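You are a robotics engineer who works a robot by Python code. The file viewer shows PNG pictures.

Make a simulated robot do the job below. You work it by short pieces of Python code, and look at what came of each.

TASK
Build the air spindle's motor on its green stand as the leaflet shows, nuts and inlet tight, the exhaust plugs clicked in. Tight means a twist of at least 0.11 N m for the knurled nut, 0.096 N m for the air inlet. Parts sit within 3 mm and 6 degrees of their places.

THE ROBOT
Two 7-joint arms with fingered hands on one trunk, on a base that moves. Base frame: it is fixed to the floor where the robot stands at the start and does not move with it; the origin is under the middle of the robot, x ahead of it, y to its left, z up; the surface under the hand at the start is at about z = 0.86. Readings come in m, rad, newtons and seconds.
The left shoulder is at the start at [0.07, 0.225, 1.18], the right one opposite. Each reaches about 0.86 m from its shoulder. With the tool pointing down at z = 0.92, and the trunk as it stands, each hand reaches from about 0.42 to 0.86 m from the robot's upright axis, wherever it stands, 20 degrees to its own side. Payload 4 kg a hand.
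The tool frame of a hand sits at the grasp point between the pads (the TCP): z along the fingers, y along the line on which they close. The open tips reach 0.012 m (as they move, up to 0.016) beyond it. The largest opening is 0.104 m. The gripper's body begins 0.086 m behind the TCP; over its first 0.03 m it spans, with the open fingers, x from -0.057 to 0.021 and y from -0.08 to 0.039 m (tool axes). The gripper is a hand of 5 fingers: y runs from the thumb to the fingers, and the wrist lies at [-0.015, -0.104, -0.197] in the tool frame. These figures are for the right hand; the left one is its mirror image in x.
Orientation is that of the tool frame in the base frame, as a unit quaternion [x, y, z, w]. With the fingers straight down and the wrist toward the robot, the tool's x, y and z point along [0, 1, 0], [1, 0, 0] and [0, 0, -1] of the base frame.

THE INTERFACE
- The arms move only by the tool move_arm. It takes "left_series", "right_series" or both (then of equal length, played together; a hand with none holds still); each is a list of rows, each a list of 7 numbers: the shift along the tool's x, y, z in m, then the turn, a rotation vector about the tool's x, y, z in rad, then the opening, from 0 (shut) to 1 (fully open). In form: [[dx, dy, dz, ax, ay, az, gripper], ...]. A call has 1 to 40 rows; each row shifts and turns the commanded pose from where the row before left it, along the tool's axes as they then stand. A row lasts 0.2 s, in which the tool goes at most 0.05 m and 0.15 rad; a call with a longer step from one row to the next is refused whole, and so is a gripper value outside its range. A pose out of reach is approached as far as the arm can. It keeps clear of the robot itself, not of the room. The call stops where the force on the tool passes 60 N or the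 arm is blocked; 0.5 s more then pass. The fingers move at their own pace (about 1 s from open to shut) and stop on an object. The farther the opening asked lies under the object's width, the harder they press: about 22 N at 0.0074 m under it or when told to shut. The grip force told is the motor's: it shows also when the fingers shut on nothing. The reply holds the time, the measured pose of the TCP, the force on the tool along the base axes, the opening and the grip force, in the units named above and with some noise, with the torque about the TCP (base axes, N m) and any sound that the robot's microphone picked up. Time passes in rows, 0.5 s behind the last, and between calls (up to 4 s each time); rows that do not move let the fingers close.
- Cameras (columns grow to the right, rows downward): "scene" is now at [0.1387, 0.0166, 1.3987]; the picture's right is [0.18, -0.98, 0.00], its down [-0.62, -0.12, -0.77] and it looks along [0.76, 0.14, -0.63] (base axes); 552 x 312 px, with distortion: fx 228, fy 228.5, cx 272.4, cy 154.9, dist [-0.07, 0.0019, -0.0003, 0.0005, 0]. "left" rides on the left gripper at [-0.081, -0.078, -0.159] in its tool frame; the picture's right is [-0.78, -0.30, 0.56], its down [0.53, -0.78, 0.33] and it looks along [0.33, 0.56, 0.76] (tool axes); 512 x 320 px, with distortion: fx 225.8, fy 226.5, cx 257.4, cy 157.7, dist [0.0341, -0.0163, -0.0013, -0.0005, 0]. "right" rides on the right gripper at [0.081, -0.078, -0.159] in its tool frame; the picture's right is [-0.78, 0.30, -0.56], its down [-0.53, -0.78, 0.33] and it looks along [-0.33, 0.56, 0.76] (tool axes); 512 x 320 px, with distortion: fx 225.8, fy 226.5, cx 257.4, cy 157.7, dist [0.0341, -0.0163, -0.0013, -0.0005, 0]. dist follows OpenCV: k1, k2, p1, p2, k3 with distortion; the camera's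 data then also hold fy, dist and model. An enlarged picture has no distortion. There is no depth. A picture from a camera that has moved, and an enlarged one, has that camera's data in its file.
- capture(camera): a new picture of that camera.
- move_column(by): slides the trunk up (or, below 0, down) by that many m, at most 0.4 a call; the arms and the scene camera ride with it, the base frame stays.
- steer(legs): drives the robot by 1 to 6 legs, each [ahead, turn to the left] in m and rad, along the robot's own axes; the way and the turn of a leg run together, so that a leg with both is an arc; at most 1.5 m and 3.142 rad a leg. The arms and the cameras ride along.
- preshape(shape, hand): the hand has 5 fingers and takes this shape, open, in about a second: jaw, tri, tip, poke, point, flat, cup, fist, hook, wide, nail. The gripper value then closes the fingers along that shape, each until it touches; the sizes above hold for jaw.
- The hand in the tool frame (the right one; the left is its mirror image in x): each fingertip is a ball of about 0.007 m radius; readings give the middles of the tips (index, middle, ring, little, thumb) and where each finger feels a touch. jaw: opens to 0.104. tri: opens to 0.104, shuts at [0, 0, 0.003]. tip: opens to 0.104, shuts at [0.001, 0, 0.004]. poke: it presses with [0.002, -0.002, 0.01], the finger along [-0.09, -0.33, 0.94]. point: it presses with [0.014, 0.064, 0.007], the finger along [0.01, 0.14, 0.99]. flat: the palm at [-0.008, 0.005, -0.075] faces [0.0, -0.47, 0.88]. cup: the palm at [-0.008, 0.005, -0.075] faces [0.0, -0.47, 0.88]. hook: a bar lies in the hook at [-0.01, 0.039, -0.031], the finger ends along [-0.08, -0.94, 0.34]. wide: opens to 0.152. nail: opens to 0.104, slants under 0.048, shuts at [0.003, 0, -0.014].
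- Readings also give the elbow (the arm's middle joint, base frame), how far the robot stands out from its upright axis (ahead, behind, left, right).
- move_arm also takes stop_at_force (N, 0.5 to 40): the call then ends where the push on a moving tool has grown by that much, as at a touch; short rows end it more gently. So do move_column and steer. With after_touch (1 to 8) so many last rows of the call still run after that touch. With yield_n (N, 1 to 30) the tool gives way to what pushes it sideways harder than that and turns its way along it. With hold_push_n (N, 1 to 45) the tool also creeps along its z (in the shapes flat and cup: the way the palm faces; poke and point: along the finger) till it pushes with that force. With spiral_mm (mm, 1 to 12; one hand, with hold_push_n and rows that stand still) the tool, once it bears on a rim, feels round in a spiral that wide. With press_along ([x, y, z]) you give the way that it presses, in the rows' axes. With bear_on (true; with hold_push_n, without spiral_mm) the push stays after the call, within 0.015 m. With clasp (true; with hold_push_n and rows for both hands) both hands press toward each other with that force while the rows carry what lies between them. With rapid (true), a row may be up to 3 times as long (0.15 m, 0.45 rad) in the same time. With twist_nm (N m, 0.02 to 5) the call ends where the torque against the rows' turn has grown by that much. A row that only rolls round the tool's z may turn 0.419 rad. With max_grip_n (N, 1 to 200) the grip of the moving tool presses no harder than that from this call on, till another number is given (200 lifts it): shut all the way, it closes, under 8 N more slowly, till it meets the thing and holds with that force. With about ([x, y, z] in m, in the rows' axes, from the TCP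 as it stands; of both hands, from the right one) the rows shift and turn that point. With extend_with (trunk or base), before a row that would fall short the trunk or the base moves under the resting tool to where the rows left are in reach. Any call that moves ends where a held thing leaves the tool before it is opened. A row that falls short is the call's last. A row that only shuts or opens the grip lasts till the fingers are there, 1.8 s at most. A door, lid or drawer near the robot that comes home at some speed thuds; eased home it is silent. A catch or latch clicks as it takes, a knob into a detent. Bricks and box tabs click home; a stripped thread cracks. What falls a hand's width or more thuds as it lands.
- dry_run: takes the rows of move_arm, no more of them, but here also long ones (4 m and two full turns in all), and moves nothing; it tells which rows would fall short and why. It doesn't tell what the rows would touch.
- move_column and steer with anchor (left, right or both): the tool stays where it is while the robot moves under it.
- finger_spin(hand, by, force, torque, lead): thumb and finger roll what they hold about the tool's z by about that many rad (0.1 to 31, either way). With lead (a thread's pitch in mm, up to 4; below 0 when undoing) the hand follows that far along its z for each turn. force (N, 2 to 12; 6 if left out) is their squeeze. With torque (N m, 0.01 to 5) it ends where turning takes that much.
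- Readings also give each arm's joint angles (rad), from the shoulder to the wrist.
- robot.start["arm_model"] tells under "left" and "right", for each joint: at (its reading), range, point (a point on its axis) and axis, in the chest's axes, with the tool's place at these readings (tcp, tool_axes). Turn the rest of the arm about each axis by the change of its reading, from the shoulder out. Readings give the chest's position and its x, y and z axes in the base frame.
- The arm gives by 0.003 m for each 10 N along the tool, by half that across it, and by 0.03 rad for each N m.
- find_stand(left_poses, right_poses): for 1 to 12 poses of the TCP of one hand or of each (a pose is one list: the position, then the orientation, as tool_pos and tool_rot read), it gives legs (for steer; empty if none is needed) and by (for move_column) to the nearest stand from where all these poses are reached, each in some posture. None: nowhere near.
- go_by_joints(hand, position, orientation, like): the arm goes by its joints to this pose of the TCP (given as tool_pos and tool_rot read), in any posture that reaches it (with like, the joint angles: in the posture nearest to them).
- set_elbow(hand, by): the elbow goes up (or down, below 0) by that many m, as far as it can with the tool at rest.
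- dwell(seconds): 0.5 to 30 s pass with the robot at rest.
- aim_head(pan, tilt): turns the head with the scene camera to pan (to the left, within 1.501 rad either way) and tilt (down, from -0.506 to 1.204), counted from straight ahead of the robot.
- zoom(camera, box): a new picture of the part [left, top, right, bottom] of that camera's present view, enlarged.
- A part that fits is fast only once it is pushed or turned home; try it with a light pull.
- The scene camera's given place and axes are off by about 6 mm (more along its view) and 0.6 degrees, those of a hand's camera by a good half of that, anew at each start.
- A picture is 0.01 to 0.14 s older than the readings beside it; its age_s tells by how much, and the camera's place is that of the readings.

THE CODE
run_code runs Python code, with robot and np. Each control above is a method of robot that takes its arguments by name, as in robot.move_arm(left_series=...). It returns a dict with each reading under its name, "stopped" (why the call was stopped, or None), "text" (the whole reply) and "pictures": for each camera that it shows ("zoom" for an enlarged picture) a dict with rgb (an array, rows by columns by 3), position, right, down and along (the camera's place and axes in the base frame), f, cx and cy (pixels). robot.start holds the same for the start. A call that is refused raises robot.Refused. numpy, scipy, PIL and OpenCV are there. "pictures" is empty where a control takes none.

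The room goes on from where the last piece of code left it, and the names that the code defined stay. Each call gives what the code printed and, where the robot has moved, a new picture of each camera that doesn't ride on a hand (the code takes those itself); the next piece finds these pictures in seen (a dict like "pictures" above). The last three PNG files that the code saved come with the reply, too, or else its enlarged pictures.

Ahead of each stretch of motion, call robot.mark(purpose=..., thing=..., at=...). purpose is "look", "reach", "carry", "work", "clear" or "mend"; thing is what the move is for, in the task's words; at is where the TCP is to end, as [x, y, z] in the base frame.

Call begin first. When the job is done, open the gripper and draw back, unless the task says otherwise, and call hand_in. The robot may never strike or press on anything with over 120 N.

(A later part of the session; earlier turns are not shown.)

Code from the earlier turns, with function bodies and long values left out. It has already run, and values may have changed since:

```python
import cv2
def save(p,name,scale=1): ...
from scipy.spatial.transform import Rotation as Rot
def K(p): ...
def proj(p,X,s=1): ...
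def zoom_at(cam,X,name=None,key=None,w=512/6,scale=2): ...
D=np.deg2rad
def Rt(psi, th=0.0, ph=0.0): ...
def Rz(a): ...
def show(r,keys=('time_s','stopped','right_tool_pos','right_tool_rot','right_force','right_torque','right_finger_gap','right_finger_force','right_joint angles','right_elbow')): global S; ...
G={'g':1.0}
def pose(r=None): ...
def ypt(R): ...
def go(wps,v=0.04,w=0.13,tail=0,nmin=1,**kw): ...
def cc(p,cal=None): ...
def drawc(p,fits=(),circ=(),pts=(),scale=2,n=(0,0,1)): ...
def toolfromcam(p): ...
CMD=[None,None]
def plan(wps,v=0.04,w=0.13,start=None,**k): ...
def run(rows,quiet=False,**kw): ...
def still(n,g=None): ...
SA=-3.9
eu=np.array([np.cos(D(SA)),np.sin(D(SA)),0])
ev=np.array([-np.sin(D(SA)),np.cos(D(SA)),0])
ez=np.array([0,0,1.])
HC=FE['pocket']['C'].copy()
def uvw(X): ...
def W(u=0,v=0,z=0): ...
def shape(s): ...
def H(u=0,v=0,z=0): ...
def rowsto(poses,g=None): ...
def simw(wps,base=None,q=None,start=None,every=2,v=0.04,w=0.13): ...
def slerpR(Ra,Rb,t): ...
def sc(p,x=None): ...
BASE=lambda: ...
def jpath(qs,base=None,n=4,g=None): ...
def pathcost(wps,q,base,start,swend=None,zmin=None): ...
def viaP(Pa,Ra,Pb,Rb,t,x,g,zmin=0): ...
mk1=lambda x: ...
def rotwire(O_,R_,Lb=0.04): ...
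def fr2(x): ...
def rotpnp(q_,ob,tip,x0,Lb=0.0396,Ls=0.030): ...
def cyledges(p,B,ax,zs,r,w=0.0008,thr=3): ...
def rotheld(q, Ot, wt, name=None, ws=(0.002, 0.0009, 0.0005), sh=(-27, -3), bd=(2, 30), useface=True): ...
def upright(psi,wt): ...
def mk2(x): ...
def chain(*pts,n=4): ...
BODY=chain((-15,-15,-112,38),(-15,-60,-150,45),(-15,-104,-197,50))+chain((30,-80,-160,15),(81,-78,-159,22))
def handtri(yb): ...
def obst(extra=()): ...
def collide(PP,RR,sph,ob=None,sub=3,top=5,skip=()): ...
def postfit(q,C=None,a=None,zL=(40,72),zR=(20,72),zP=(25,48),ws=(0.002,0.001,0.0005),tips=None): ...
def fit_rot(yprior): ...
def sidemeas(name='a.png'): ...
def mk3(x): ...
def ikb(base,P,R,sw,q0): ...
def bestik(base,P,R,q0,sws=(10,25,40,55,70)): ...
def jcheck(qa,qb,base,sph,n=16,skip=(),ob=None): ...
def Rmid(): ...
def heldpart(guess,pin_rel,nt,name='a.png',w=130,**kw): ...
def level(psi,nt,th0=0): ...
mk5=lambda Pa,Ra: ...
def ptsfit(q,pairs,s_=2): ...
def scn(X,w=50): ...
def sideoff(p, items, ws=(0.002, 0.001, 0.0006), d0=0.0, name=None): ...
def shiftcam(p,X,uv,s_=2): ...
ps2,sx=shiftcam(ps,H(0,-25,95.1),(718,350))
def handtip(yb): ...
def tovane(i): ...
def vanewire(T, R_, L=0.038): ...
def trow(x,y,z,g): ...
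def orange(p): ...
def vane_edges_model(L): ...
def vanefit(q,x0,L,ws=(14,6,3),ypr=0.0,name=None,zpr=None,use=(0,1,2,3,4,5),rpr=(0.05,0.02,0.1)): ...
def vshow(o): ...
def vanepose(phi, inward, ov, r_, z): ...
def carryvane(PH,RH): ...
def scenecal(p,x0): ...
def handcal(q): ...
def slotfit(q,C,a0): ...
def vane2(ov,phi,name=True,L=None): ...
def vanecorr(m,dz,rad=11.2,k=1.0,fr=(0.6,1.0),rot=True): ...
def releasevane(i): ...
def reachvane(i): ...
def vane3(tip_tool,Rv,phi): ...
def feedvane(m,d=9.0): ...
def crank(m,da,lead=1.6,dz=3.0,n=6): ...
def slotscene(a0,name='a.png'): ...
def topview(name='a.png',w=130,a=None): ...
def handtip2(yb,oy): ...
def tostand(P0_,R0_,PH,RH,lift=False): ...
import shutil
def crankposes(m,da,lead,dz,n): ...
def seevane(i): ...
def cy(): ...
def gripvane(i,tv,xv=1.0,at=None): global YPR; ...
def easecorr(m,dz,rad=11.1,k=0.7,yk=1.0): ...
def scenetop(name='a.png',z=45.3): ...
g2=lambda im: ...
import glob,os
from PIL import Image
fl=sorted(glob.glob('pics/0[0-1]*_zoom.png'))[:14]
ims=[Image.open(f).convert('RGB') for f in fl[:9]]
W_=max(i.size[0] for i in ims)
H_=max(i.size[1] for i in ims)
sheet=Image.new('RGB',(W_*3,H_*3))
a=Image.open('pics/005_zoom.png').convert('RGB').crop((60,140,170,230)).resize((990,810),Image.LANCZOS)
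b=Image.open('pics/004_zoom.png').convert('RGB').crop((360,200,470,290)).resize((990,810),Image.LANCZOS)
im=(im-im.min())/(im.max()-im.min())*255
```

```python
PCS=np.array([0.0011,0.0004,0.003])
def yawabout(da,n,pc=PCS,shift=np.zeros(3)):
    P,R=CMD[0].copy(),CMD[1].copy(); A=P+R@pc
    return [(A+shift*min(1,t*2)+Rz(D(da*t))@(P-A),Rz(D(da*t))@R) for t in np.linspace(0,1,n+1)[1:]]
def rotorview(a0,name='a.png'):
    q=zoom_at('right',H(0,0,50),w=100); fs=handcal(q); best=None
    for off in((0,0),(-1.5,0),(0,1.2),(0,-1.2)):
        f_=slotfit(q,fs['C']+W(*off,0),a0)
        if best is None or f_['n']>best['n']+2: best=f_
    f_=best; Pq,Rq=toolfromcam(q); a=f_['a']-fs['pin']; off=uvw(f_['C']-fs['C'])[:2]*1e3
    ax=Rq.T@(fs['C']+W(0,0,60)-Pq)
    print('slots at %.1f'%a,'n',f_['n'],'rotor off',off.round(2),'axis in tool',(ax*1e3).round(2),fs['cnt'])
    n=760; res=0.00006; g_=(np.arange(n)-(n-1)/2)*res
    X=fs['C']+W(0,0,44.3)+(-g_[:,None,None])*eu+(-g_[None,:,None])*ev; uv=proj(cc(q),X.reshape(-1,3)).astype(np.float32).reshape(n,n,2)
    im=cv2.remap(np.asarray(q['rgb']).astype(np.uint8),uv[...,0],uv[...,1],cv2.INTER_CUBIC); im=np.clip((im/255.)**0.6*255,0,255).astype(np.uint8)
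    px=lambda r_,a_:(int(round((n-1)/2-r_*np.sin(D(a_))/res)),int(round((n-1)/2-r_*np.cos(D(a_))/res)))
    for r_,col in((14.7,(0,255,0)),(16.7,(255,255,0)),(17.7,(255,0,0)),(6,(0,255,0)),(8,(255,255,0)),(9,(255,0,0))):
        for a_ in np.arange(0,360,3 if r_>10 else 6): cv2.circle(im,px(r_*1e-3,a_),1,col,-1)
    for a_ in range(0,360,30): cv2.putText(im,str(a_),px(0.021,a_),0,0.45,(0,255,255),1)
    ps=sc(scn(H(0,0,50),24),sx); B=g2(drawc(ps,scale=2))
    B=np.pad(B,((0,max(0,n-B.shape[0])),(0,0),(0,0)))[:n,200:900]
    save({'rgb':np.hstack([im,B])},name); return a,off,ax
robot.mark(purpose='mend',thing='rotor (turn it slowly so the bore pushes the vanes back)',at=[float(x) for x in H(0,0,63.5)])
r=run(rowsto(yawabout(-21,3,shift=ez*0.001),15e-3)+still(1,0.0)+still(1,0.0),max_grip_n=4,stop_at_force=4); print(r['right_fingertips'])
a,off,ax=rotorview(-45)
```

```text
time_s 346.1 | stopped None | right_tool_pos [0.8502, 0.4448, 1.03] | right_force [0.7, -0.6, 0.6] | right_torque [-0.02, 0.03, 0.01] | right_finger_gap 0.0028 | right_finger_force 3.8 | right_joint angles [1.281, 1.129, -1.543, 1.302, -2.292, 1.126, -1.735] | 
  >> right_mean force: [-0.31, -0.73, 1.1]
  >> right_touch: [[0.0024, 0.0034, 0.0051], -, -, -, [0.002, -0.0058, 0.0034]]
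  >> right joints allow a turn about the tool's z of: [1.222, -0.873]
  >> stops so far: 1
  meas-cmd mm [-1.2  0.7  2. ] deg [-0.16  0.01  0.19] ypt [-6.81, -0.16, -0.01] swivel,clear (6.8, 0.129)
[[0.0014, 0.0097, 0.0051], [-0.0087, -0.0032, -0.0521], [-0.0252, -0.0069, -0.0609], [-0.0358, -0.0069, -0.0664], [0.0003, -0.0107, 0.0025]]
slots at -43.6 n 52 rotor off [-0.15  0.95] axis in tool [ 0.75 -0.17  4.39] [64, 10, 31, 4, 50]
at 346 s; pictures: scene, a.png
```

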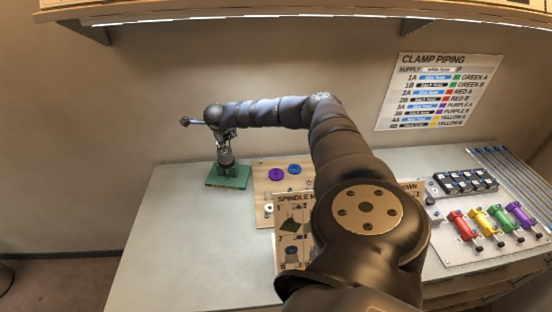

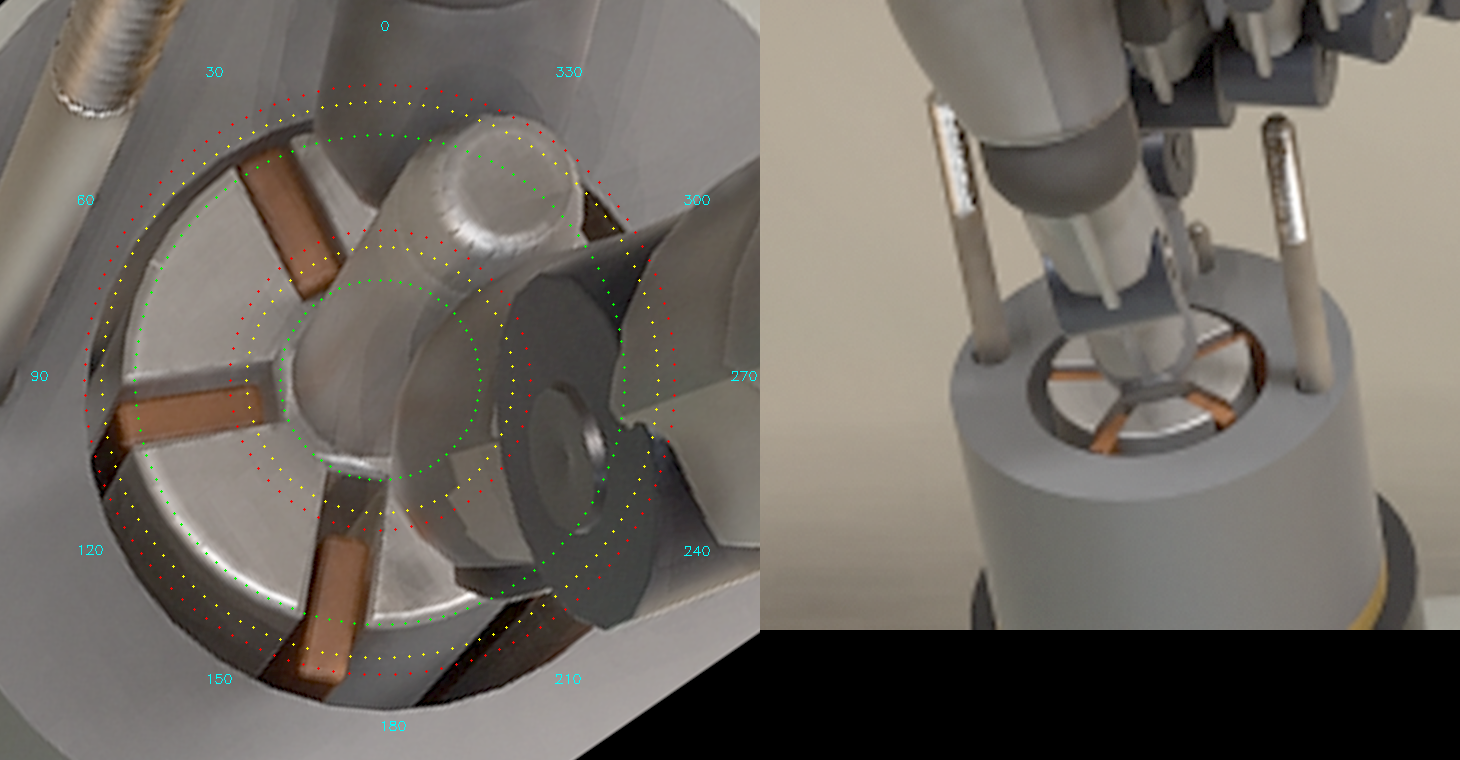

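```python
PCS=np.array([0.0021,-0.0002,0.004])
def slowturn(da,n,sh):
    P,R=CMD[0].copy(),CMD[1].copy(); P=P+sh; A=P+R@PCS
    poses=[(P,R)]+[(A+Rz(D(da*t))@(P-A),Rz(D(da*t))@R) for t in np.linspace(0,1,n+1)[1:]]
    r=run(rowsto(poses),stop_at_force=5); print(r['right_fingertips'][0],r['right_fingertips'][4]); return r
r=slowturn(35,12,W(0.7,-0.9,-0.5))
a,off,ax=rotorview(-10)
```

```text
time_s 349.2 | stopped None | right_tool_pos [0.854, 0.443, 1.0283] | right_force [0.3, -1.2, 1.7] | right_torque [0.04, 0.0, 0.02] | right_finger_gap 0.0008 | right_finger_force 3.0 | right_joint angles [1.251, 1.239, -1.534, 1.283, -1.988, 0.723, -2.496] | 
  >> right_touch: [[0.0049, 0.0006, 0.0042], -, -, -, [0.0047, -0.0037, 0.0033]]
  >> right joints allow a turn about the tool's z of: [1.745, -0.175]
  >> stops so far: 1
  meas-cmd mm [ 1.  -0.4  0.8] deg [-0.12 -0.2  -0.01] ypt [27.99, -0.2, -0.12] swivel,clear (9.1, 0.134)
[0.0019, 0.0051, 0.0028] [-0.0001, -0.008, 0.0036]
slots at -27.3 n 29 rotor off [ 0.16 -0.16] axis in tool [ 3.72 -0.81  3.84] [66, 2, 32, 20, 47]
at 349 s; pictures: scene, a.png
```

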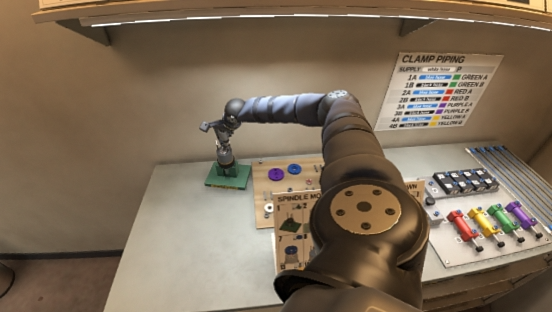

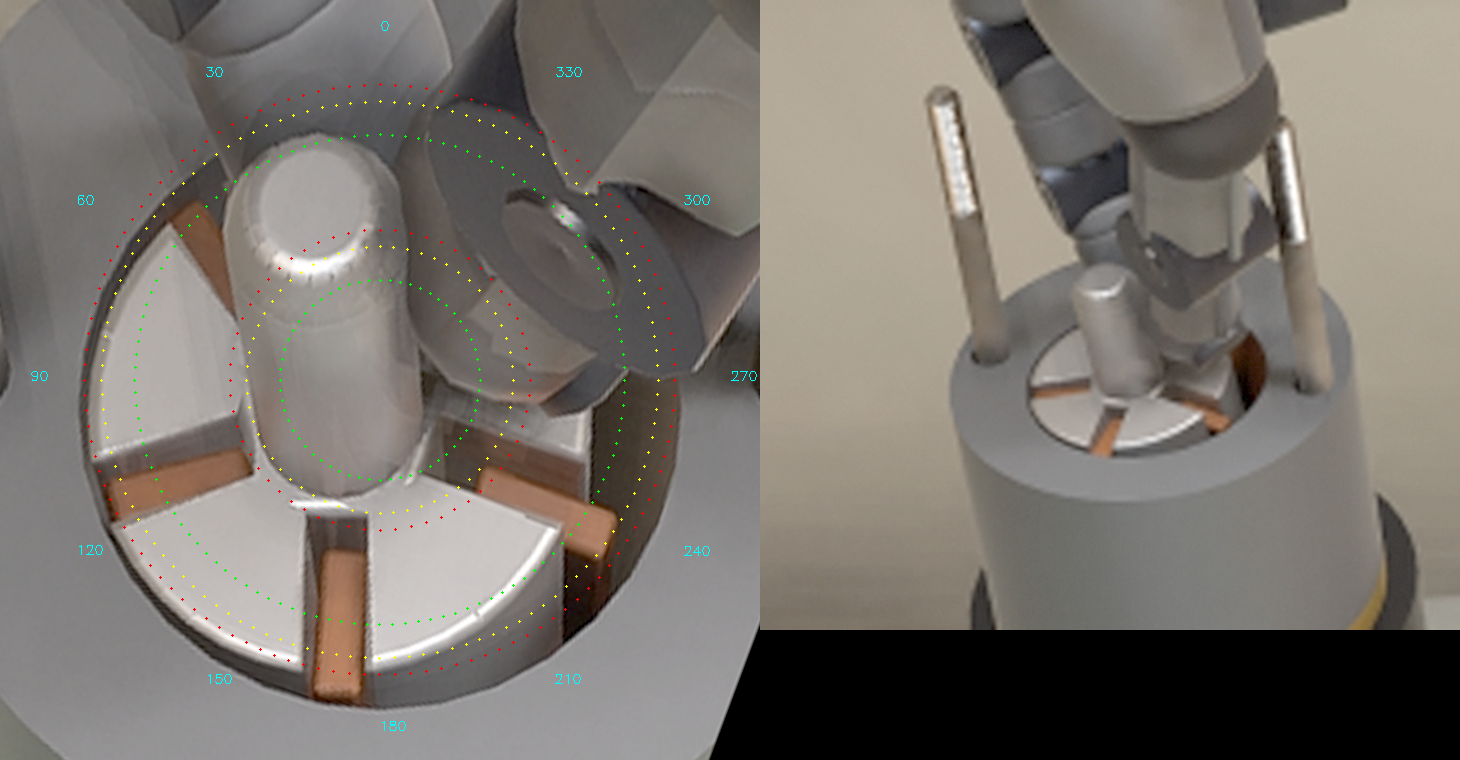

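```python
P,R=CMD[0].copy(),CMD[1].copy()
R1=Rt(-7); P1=H(0,0,63.0)-R1@np.array([-0.0003,0,0])
poses=[(P,R)]+[(P+(P1-P)*t,slerpR(R,R1,t)) for t in np.linspace(0,1,6)[1:]]
r=run(rowsto(poses,16e-3),stop_at_force=4); print(r['right_fingertips'])
a,off,ax=rotorview(-37)
```

```text
time_s 351.9 | stopped stopped in row 6 (right hand): the force on the tool changed by as much as was asked; the commanded pose now lies on the row's line, as far along as the tool got | right_tool_pos [0.8509, 0.4443, 1.0265] | right_force [-0.1, -0.1, 2.0] | right_torque [-0.03, -0.01, 0.02] | right_finger_gap 0.018 | right_finger_force 0.1 | right_joint angles [1.288, 1.143, -1.564, 1.311, -2.279, 1.079, -1.777] | 
  >> right_touch: [-, -, [-0.0239, -0.0047, -0.0323], -, -]
  >> right joints allow a turn about the tool's z of: [1.222, -0.698]
  >> stops so far: 1
  >> stopped in row 6 (right hand): the force on the tool changed by as much as was asked; the commanded pose now lies on the row's line, as far along as the tool got
  meas-cmd mm [ 0.3 -0.1 -0.5] deg [ 0.   -0.    3.35] ypt [-3.65, -0.0, -0.0] swivel,clear (7.7, 0.132)
[[0.0, 0.0149, 0.004], [-0.0101, -0.0026, -0.0477], [-0.0255, -0.0067, -0.0551], [-0.035, -0.0075, -0.0617], [0.0, -0.0157, 0.0036]]
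slots at -37.7 n 57 rotor off [-0.53 -0.04] axis in tool [ 1.39 -0.25  4.01] [68, 0, 31, 0, 48]
at 352 s; pictures: scene, a.png
```

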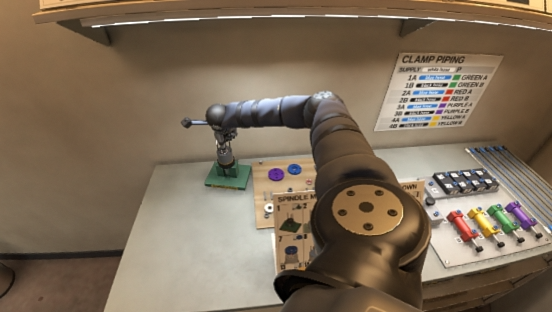

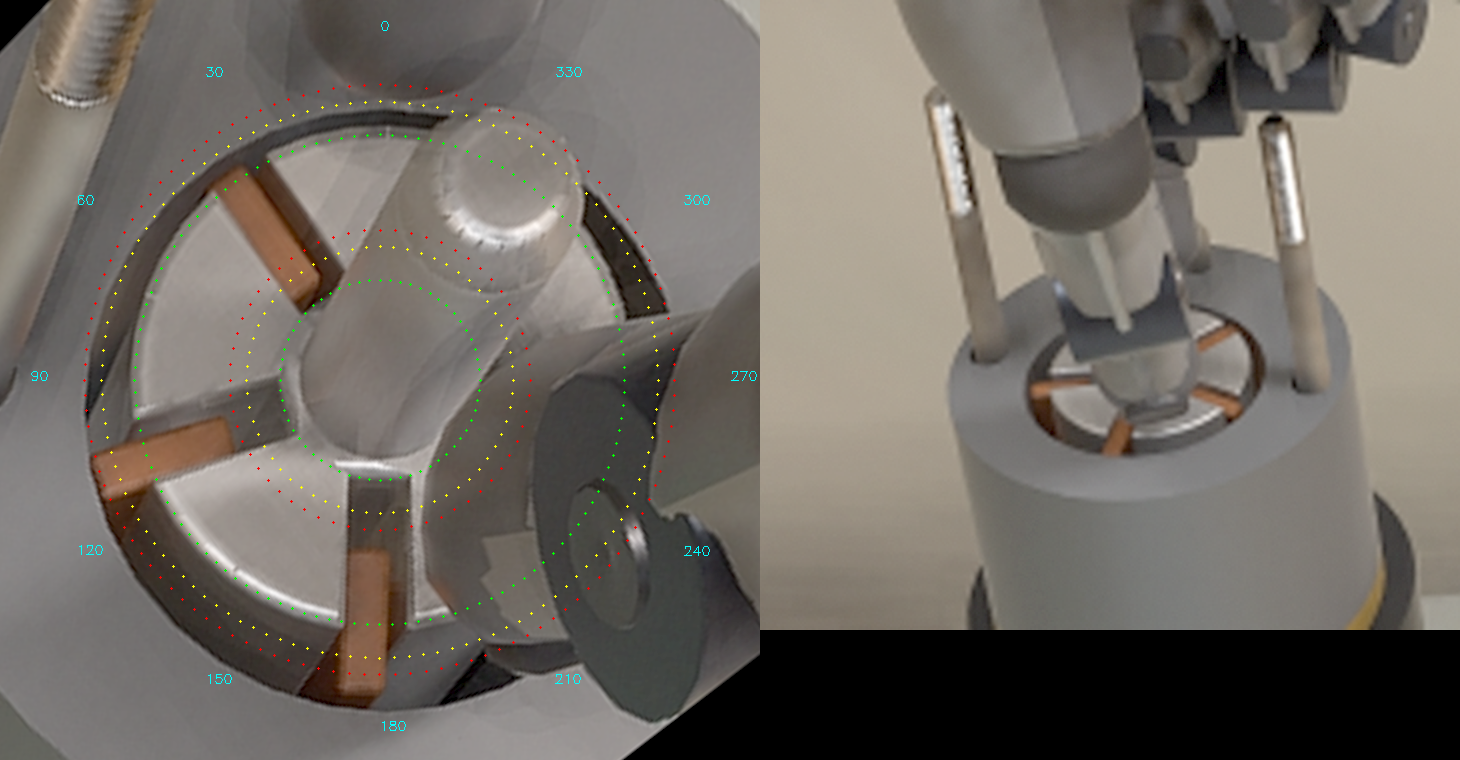

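```python
TIPP=np.array([0.014,0.063,0.0])
def pointpose(phi,r_=12.7,z=52.2,k=0.75,lean=8,yaw0=0):
    R=Rt(SA+k*(phi-180)+yaw0)
    d_=W(-np.cos(D(0.5*(phi-180))),-np.sin(D(0.5*(phi-180))))*1e3      # the finger's upper part leans this way
    R=Rot.from_rotvec(np.cross(ez,d_)*D(lean)).as_matrix()@R
    X=H(r_*np.cos(D(phi)),r_*np.sin(D(phi)),z); return X-R@TIPP,R
def handpoint():
    return np.array(chain((14,63,0,7),(14,61,-14,8.5),(13,57,-42,9.5),(13,51,-85,12))+chain((-9,32,-80,12),(-10,30,-22,10),(-10,-4,-35,9))+chain((-28,30,-78,11),(-27,25,-22,10),(-26,-8,-40,9))+chain((-45,25,-72,11),(-44,20,-30,10),(-38,-12,-50,9))+chain((5,0,-22,11),(3,-35,-45,15),(3,-50,-75,18))+BODY)*1e-3
OB=obst({'shaft':(*HC[:2],0.005,HC[2]+0.065)}); OB.pop('housing')
for ph_ in(258,250,214,180,150,116):
    P_,R_=pointpose(ph_); print(ph_,ypt(R_),[(c[0],float(c[1]),c[3]) for c in collide([P_+ez*0.001,P_],[R_,R_],handpoint(),ob=OB,top=3)])
P_,R_=pointpose(214)
w=[(CMD[0]+ez*0.045,CMD[1],0.016),(P_+ez*0.07,R_,0.016),(P_,R_,0.016)]+[(*pointpose(p_),0.016) for p_ in(190,165,140,116)]+[(pointpose(p_)[0]+ez*0.005,pointpose(p_)[1],0.016) for p_ in(150,200,254)]
oo=simw(w,base=BASE(),q=np.array(S['right_joint angles']),start=(CMD[0].copy(),CMD[1].copy()),every=3)
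```

```text
258 (np.float64(41.12), np.float64(-2.66), np.float64(-7.54)) [('rodR', -2.1, [13.0, 58.0, -35.0]), ('shaft', 0.7, [14.0, 63.0, 0.0]), ('pin', 21.3, [14.0, 63.0, 0.0])]
250 (np.float64(35.1), np.float64(-2.4), np.float64(-7.63)) [('rodR', 0.5, [13.0, 58.0, -35.0]), ('shaft', 0.7, [14.0, 63.0, 0.0]), ('pin', 22.7, [14.0, 63.0, 0.0])]
214 (np.float64(8.02), np.float64(-1.18), np.float64(-7.91)) [('shaft', 0.7, [14.0, 63.0, 0.0]), ('rodR', 10.7, [14.0, 61.0, -14.0]), ('rodL', 24.3, [14.0, 63.0, 0.0])]
180 (np.float64(-17.56), np.float64(-0.0), np.float64(-8.0)) [('shaft', 0.7, [14.0, 63.0, 0.0]), ('rodL', 18.5, [14.0, 63.0, 0.0]), ('rodR', 18.5, [14.0, 63.0, 0.0])]
150 (np.float64(-40.13), np.float64(1.04), np.float64(-7.93)) [('shaft', 0.7, [14.0, 63.0, 0.0]), ('rodL', 11.8, [14.0, 61.0, -14.0]), ('rodR', 23.7, [14.0, 63.0, 0.0])]
116 (np.float64(-65.71), np.float64(2.2), np.float64(-7.69)) [('shaft', 0.7, [14.0, 63.0, 0.0]), ('rodL', 3.0, [14.0, 61.0, -14.0]), ('pin', 23.6, [14.0, 63.0, 0.0])]
0 [0.851 0.444 1.051]   q [ 1.32  1.17 -1.55  1.34 -2.26  1.12 -1.8 ] sw 6 clr 0.138 err 0.0000 elbow [0.58 0.18 1.32]
3 [0.778 0.418 1.076]   q [ 1.31  1.43 -1.58  1.83 -2.49  1.12 -1.7 ] sw 8 clr 0.132 err 0.0000 elbow [0.55 0.11 1.34]
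6 [0.776 0.427 1.008]   q [ 1.2   1.29 -1.64  1.73 -2.61  1.16 -1.42] sw 13 clr 0.092 err 0.0000 elbow [0.57 0.14 1.31]
9 [0.776 0.459 1.007]   q [ 1.22  1.08 -1.59  1.57 -2.52  1.47 -1.19] sw 8 clr 0.100 err 0.0000 elbow [0.58 0.21 1.29]
12 [0.787 0.485 1.007]   q [ 1.23  0.86 -1.54  1.28 -2.41  1.67 -1.02] sw 4 clr 0.102 err 0.0000 elbow [0.58 0.28 1.28]
15 [0.809 0.507 1.007]   q [ 1.26  0.6  -1.49  0.77 -2.35  1.74 -0.96] sw -0 clr 0.096 err 0.0000 elbow [0.56 0.36 1.27]
18 [0.793 0.493 1.011]   q [ 1.24  0.8  -1.52  1.16 -2.39  1.71 -1.  ] sw 2 clr 0.099 err 0.0000 elbow [0.58 0.3  1.28]
21 [0.78  0.467 1.012]   q [ 1.23  1.02 -1.58  1.51 -2.48  1.55 -1.14] sw 6 clr 0.106 err 0.0000 elbow [0.58 0.23 1.29]
24 [0.775 0.438 1.013]   q [ 1.21  1.23 -1.62  1.71 -2.58  1.27 -1.36] sw 11 clr 0.096 err 0.0000 elbow [0.57 0.16 1.31]
27 [0.78  0.412 1.013]   q [ 1.2   1.41 -1.66  1.76 -2.61  0.91 -1.64] sw 15 clr 0.096 err 0.0000 elbow [0.55 0.11 1.33]
30 [0.799 0.388 1.013]   q [ 1.22  1.51 -1.69  1.64 -2.38  0.49 -2.17] sw 19 clr 0.120 err 0.0000 elbow [0.54 0.08 1.34]
31 [0.803 0.384 1.014]   q [ 1.23  1.51 -1.7   1.61 -2.26  0.43 -2.33] sw 19 clr 0.124 err 0.0000 elbow [0.54 0.08 1.34]
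at 352 s; pictures: none, as the robot has not moved
```

```python
def pointpose(phi,r_=12.7,z=52.2,k=0.75,lean=8,yaw0=0):
    R=Rt(SA+k*(phi-180)+yaw0)
    d_=W(-np.cos(D(-0.15*(phi-180))),-np.sin(D(-0.15*(phi-180))))*1e3
    R=Rot.from_rotvec(np.cross(ez,d_)*D(lean)).as_matrix()@R
    X=H(r_*np.cos(D(phi)),r_*np.sin(D(phi)),z); return X-R@TIPP,R
for ph_ in(254,214,116):
    P_,R_=pointpose(ph_); print(ph_,[(c[0],float(c[1]),c[3]) for c in collide([P_+ez*0.001,P_],[R_,R_],handpoint(),ob=OB,top=3)])
P_,R_=pointpose(214)
robot.mark(purpose='mend',thing='rotor (turn it with one fingertip so the bore pushes the vanes back)',at=[float(x) for x in P_])
CMD[1]=pose()[1]
w=[(CMD[0]+ez*0.035,CMD[1],0.016),(CMD[0]+ez*0.062+W(-8,-3,0),CMD[1],0.016),(P_+ez*0.09,R_,0.016)]
rows,PP,RR=plan(w); print(collide(PP[1:],RR[1:],handtip(15),top=3))
r=go(w)
r=shape('point'); print(S['right_fingertips'],S['right_finger_gap'])
```

```text
254 [('shaft', 0.7, [14.0, 63.0, 0.0]), ('rodR', 2.0, [14.0, 59.0, -28.0]), ('pin', 22.0, [14.0, 63.0, 0.0])]
214 [('shaft', 0.7, [14.0, 63.0, 0.0]), ('rodR', 11.2, [14.0, 62.0, -4.0]), ('rodL', 24.3, [14.0, 63.0, 0.0])]
116 [('shaft', 0.7, [14.0, 63.0, 0.0]), ('rodL', 4.2, [14.0, 61.0, -14.0]), ('pin', 23.6, [14.0, 63.0, 0.0])]
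[('rodL', np.float64(14.9), 1, [2.0, 19.0, -2.0]), ('rodR', np.float64(17.2), 1, [0.0, -16.0, 3.0]), ('pin', np.float64(30.0), 1, [1.0, 15.0, 4.0])]
time_s 353.9 | stopped None | right_tool_pos [0.7772, 0.4184, 1.1013] | right_force [0.3, -0.5, 0.1] | right_torque [-0.02, -0.01, -0.01] | right_finger_gap 0.018 | right_finger_force 0.0 | right_joint angles [1.351, 1.41, -1.539, 1.838, -2.433, 1.22, -1.787] | 
  >> right joints allow a turn about the tool's z of: [5.236, -0.698]
  >> stops so far: 1
  meas-cmd mm [-1.1  0.7  1.7] deg [ 0.12 -0.22 -0.04] ypt [8.14, -3.98, -7.12] swivel,clear (5.2, 0.15)
time_s 355.5 | stopped None | right_tool_pos [0.7773, 0.4185, 1.1012] | right_force [-1.0, -1.3, 0.6] | right_finger_gap 0.0 | 
  >> stops so far: 1
[[0.0143, 0.064, 0.0012], [-0.0095, -0.0071, -0.0551], [-0.0251, -0.0105, -0.0562], [-0.0373, -0.0103, -0.0607], [0.0196, 0.0334, -0.0265]]
[[0.0143, 0.064, 0.0012], [-0.0095, -0.0071, -0.0551], [-0.0251, -0.0105, -0.0562], [-0.0373, -0.0103, -0.0607], [0.0196, 0.0334, -0.0265]] 0.0
at 356 s; pictures: scene
```

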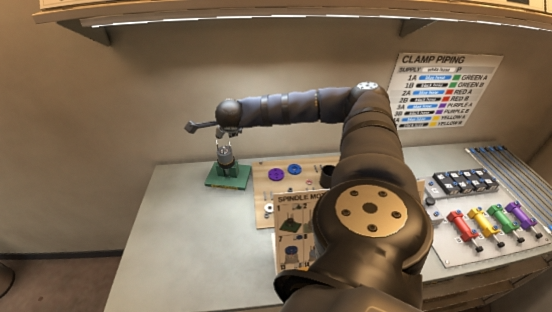

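```python
print(G); TIPP=np.array([0.0143,0.064,0.0012])
P_,R_=pointpose(212,r_=13.5,z=74)
r=go([(P_+ez*0.012,R_,None),(P_,R_,None)] if False else [(P_+ez*0.012,R_,G['g']*0.104),(P_,R_,G['g']*0.104)],tail=1); print(r['right_fingertips'])
a,off,ax=rotorview(-37); shutil.copy('a.png','b.png')
q=zoom_at('right',H(0,0,58),w=85.4); fs=handcal(q); Pq,Rq=toolfromcam(q); X=Pq+Rq@TIPP; print('tip in stand',uvw(X-fs['C'])*1e3)
cam=np.array(cc(q)['position']); n_=(X-cam)/np.linalg.norm(X-cam); e1=np.cross(n_,ez); e1/=np.linalg.norm(e1); e2=np.cross(n_,e1)
save({'rgb':g2(drawc(q,pts=[X+0.007*(np.cos(t)*e1+np.sin(t)*e2) for t in np.linspace(0,6.28,16)]))},'a.png')
```

```text
{'g': 1.0}
time_s 356.8 | stopped None | right_tool_pos [0.7778, 0.4187, 1.0336] | right_force [-0.4, 0.0, 0.0] | right_torque [0.01, 0.01, -0.02] | right_finger_gap 0.0 | right_finger_force 0.0 | right_joint angles [1.225, 1.349, -1.593, 1.772, -2.552, 1.133, -1.628] | 
  >> right joints allow a turn about the tool's z of: [5.236, -0.873]
  >> stops so far: 1
  meas-cmd mm [ 2.1 -0.5  1.3] deg [-0.04  0.    0.14] ypt [6.82, -3.88, -7.0] swivel,clear (10.7, 0.107)
[[0.014, 0.0627, 0.0005], [-0.0101, -0.007, -0.0562], [-0.0247, -0.0097, -0.062], [-0.0376, -0.0105, -0.0672], [0.0181, 0.0306, -0.0265]]
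slots at -37.2 n 56 rotor off [-0.97  0.24] axis in tool [19.43 76.03 16.67] [87, 7, 34, 22, 64]
tip in stand [-11.0626  -9.4182  74.2204]
at 357 s; pictures: scene, b.png, a.png
```

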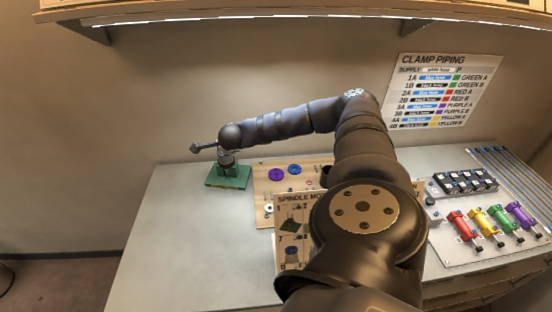

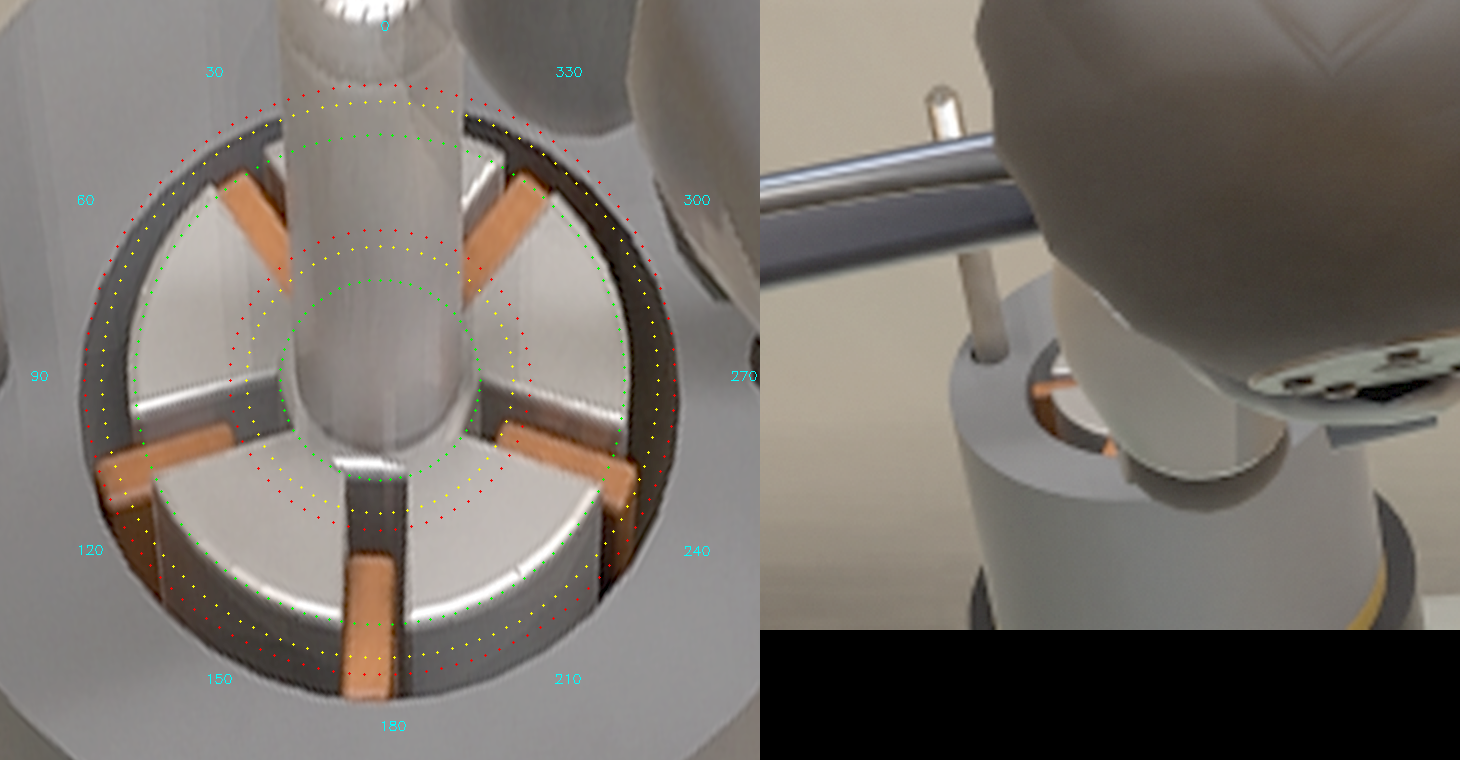

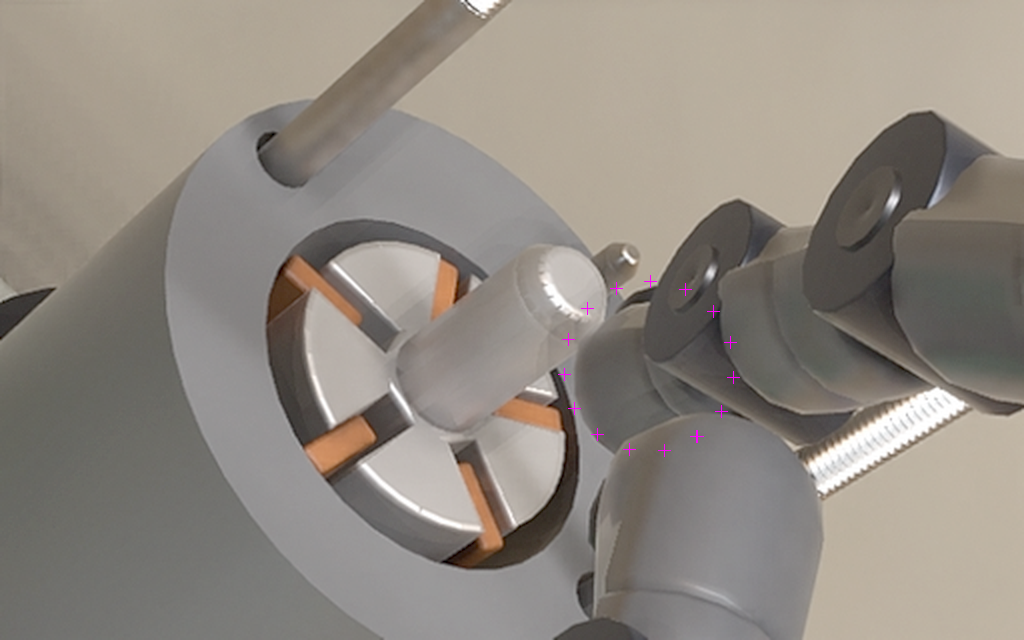

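```python
TIPP=np.array([0.014,0.0628,0.0006])
def tipnow(name='a.png'):
    q=zoom_at('right',H(0,0,55),w=85.4); fs=handcal(q); Pq,Rq=toolfromcam(q); X=Pq+Rq@TIPP; t=uvw(X-fs['C'])*1e3
    print('tip in stand',t.round(2),'r %.2f phi %.1f'%(np.hypot(*t[:2]),np.rad2deg(np.arctan2(t[1],t[0]))%360),'| commanded',(uvw(CMD[0]+CMD[1]@TIPP-HC)*1e3).round(2),'| read',(uvw(pose()[0]+pose()[1]@TIPP-HC)*1e3).round(2),fs['cnt'])
    cam=np.array(cc(q)['position']); n_=(X-cam)/np.linalg.norm(X-cam); e1=np.cross(n_,ez); e1/=np.linalg.norm(e1); e2=np.cross(n_,e1)
    save({'rgb':g2(drawc(q,pts=[X+0.007*(np.cos(t)*e1+np.sin(t)*e2) for t in np.linspace(0,6.28,16)]))},name); return t
for ph_ in(227,110,103):
    P_,R_=pointpose(ph_,r_=12.9); print(ph_,[(c[0],float(c[1]),c[3]) for c in collide([P_+ez*0.001,P_],[R_,R_],handpoint(),ob=OB,top=2)])
ERR=W(-0.3,-1.8,0)
ps_=[]
for ph_,rr,z in((220,13.8,70),(226,13.4,64),(227,13.1,59.5),(227,13.1,56.5)):
    P_,R_=pointpose(ph_,r_=rr,z=z); ps_.append((P_-ERR,R_))
r=run(rowsto(ps_),stop_at_force=3); print(r['right_fingertips'][0]); t=tipnow()
```

```text
227 [('shaft', 0.8, [14.0, 63.0, 0.0]), ('rodR', 8.2, [14.0, 61.0, -14.0])]
110 [('shaft', 0.7, [14.0, 63.0, 0.0]), ('rodL', 3.0, [14.0, 61.0, -14.0])]
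103 [('shaft', 0.7, [14.0, 63.0, 0.0]), ('rodL', 1.7, [14.0, 61.0, -14.0])]
time_s 358.3 | stopped None | right_tool_pos [0.7839, 0.4063, 1.0177] | right_force [0.0, -0.4, 0.7] | right_torque [-0.03, 0.01, -0.01] | right_finger_gap 0.0 | right_finger_force 0.0 | right_joint angles [1.197, 1.401, -1.613, 1.735, -2.538, 0.923, -1.812] | 
  >> right joints allow a turn about the tool's z of: [3.491, -0.524]
  >> stops so far: 1
  meas-cmd mm [-0.7 -0.4  1.8] deg [ 0.07 -0.14 -0.23] ypt [17.74, -5.35, -6.06] swivel,clear (13.7, 0.106)
[0.014, 0.0627, 0.0005]
tip in stand [ -9.6  -11.13  57.47] r 14.69 phi 229.2 | commanded [-8.63 -7.78 56.5 ] | read [-9.01 -8.59 58.43] [60, 6, 33, 0, 47]
at 358 s; pictures: scene, a.png
```

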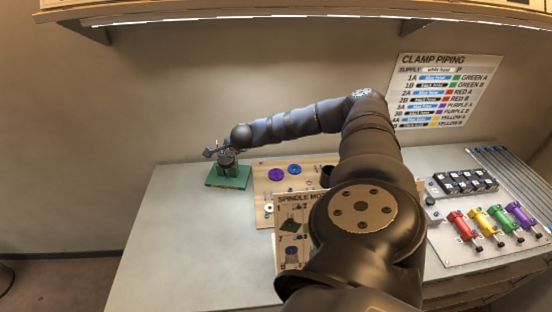

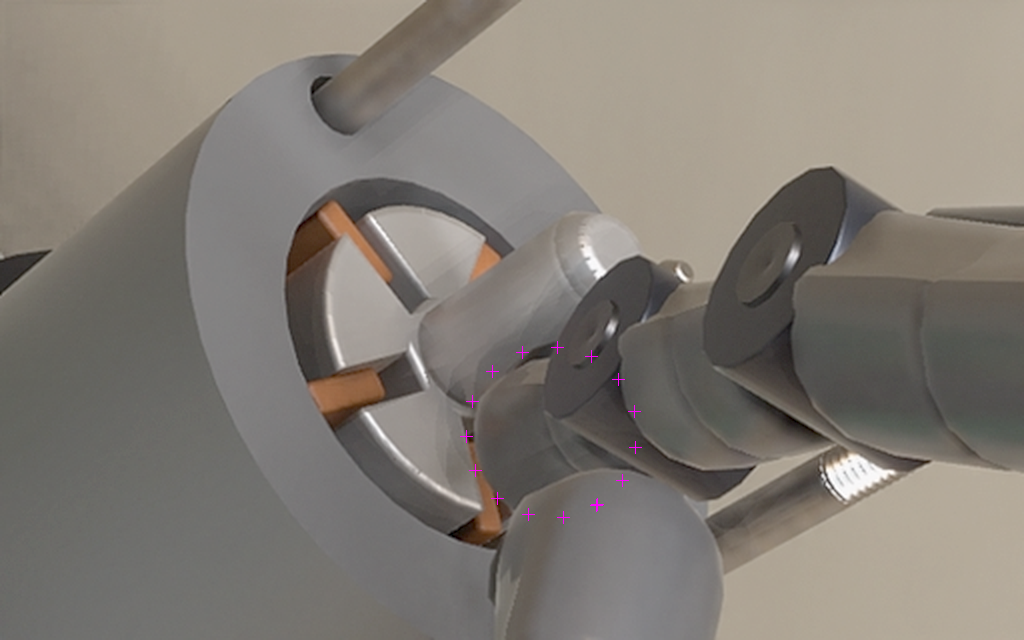

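```python
ERR=W(-0.7,-2.9,0)
ps_=[]
for ph_,rr,z in((227,12.7,54.5),(227,12.7,52.3)):
    P_,R_=pointpose(ph_,r_=rr,z=z); ps_.append((P_-ERR,R_))
r=run(rowsto(ps_),stop_at_force=3)
P0=CMD[0].copy()
r=run(still(4),hold_push_n=2.5); print(r['text'][-300:]); print(r['right_fingertips'][0])
t=tipnow('b.png'); a,off,ax=rotorview(-37)
```

```text
time_s 359.0 | stopped None | right_tool_pos [0.7851, 0.4073, 1.0129] | right_force [-0.2, 0.0, 0.8] | right_torque [-0.02, 0.01, -0.01] | right_finger_gap 0.0 | right_finger_force 0.1 | right_joint angles [1.19, 1.391, -1.614, 1.721, -2.543, 0.916, -1.806] | 
  >> right joints allow a turn about the tool's z of: [2.967, -0.524]
  >> stops so far: 1
  meas-cmd mm [-0.6 -0.6  1.2] deg [-0.04 -0.07 -0.07] ypt [17.9, -5.43, -5.96] swivel,clear (13.9, 0.105)
time_s 360.3 | stopped None | right_tool_pos [0.7868, 0.4076, 1.0104] | right_force [-0.6, -0.2, 2.6] | right_torque [0.05, -0.09, 0.01] | right_finger_gap 0.0 | right_finger_force 0.0 | right_joint angles [1.185, 1.388, -1.616, 1.714, -2.552, 0.908, -1.799] | 
  >> right_mean force: [-0.3, -0.18, 1.0]
  >> right_touch: [[0.0151, 0.0641, 0.0054], -, -, -, -]
  >> right joints allow a turn about the tool's z of: [2.967, -0.524]
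  >> stops so far: 1
  meas-cmd mm [ 1.1 -0.3 -1.3] deg [-0.   -0.23 -0.23] ypt [17.75, -5.45, -6.13] swivel,clear (14.2, 0.103)
 travel left (down, up): [-0.848, 0.092]
robot x, y, heading: [0.0424, 0.3546, 0.878]
stands out: [0.59, 0.27, 0.611, 0.607]
chest position: [0.041, 0.3534, 1.3541]
chest axes: [[0.6434, 0.7655, 0.0003], [-0.7655, 0.6434, -0.0003], [-0.0004, 0.0, 1.0]]
head pan, tilt: [-1.049, 0.723]
stops so far: 1
[0.014, 0.0627, 0.0005]
tip in stand [-7.51 -9.23 51.23] r 11.90 phi 230.9 | commanded [-7.96 -6.39 50.96] | read [-6.65 -6.47 51.18] [55, 10, 32, 0, 49]
slots at -38.2 n 43 rotor off [-0.84 -0.01] axis in tool [16.47 75.08 -7.17] [56, 13, 34, 0, 50]
at 360 s; pictures: scene, b.png, a.png
```

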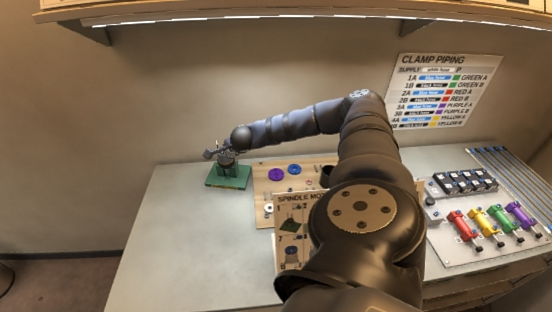

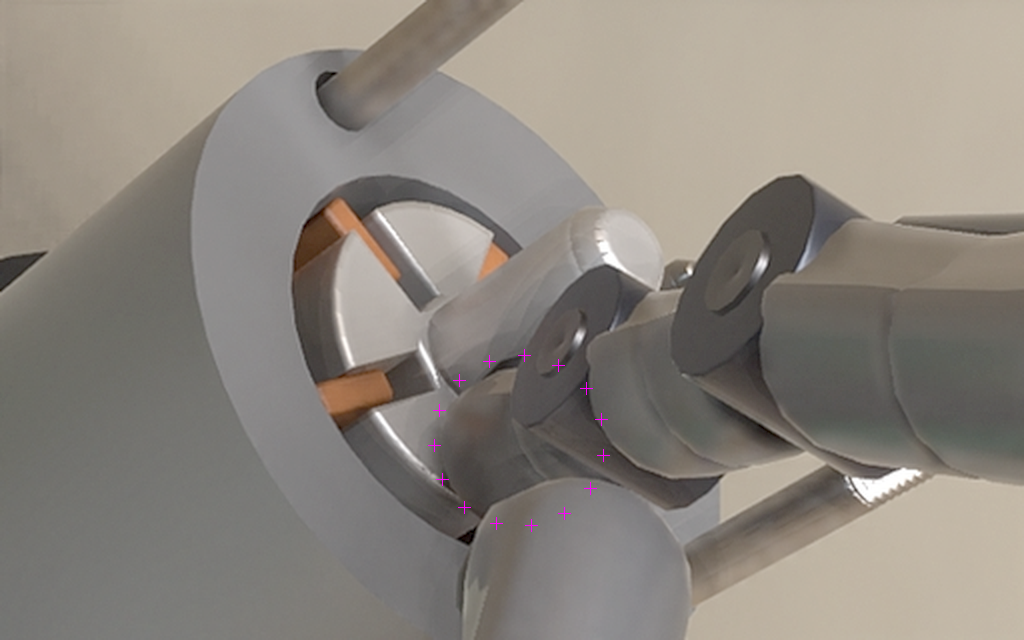

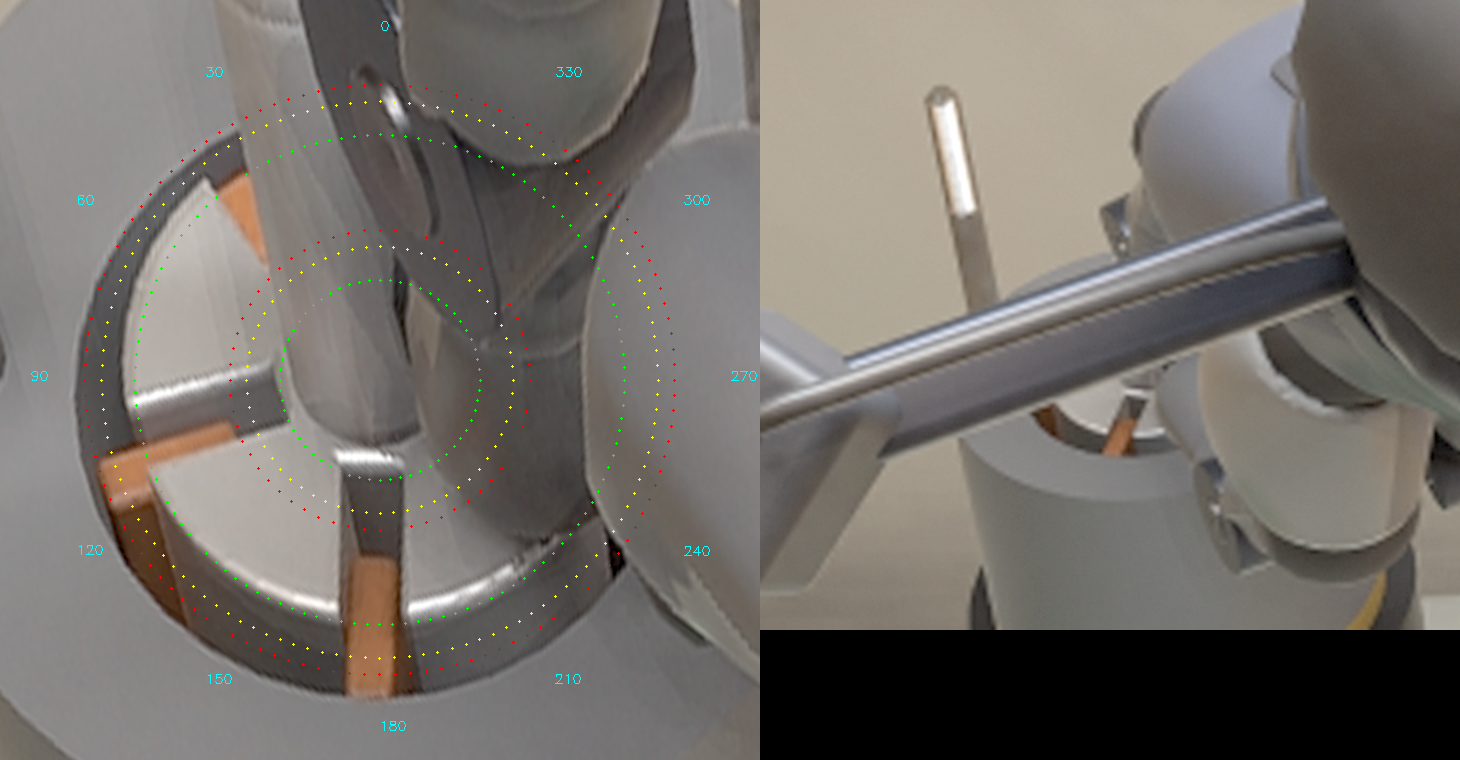

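```python
def stroke(p0,p1,n,r_=12.1,sh=np.zeros(3),push=2.5):
    Pa,Ra=pointpose(p0-3,r_=r_); X0=CMD[0]+CMD[1]@TIPP; ps_=[]
    for t in np.linspace(0,1,n+1)[1:]:
        ph_=p0+(p1-p0)*t; _,R_=pointpose(ph_-3,r_=r_)
        X=X0+W(r_*(np.cos(D(ph_))-np.cos(D(p0))),r_*(np.sin(D(ph_))-np.sin(D(p0))))+sh*min(1,3*t); ps_.append((X-R_@TIPP,R_))
    r=run(rowsto(ps_),hold_push_n=push); print(r['right_fingertips'][0]); return r
r=stroke(230,190,10)
t=tipnow('b.png'); a,off,ax=rotorview(-78)
```

```text
time_s 362.9 | stopped None | right_tool_pos [0.7754, 0.4454, 1.0081] | right_force [-1.0, -1.1, 1.8] | right_torque [-0.01, -0.17, -0.14] | right_finger_gap 0.0959 | right_finger_force 0.1 | right_joint angles [1.166, 1.152, -1.552, 1.642, -2.578, 1.381, -1.309] | 
  >> right_touch: [[0.0145, 0.064, 0.0056], -, -, -, -]
  >> right joints allow a turn about the tool's z of: [2.269, -1.222]
  >> stops so far: 1
  meas-cmd mm [ 0.  -2.6  1. ] deg [-0.24 -0.44 -0.39] ypt [-12.62, -1.02, -8.43] swivel,clear (7.8, 0.093)
[0.0134, 0.0617, -0.0004]
tip in stand [-12.15  -2.3   51.89] r 12.37 phi 190.7 | commanded [-12.1    0.78  51.98] | read [-11.21  -2.12  52.47] [47, 21, 33, 21, 54]
slots at -78.2 n 27 rotor off [-0.71  0.23] axis in tool [15.2  76.14 -5.65] [50, 20, 34, 25, 59]
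at 364 s; pictures: scene, b.png, a.png
```

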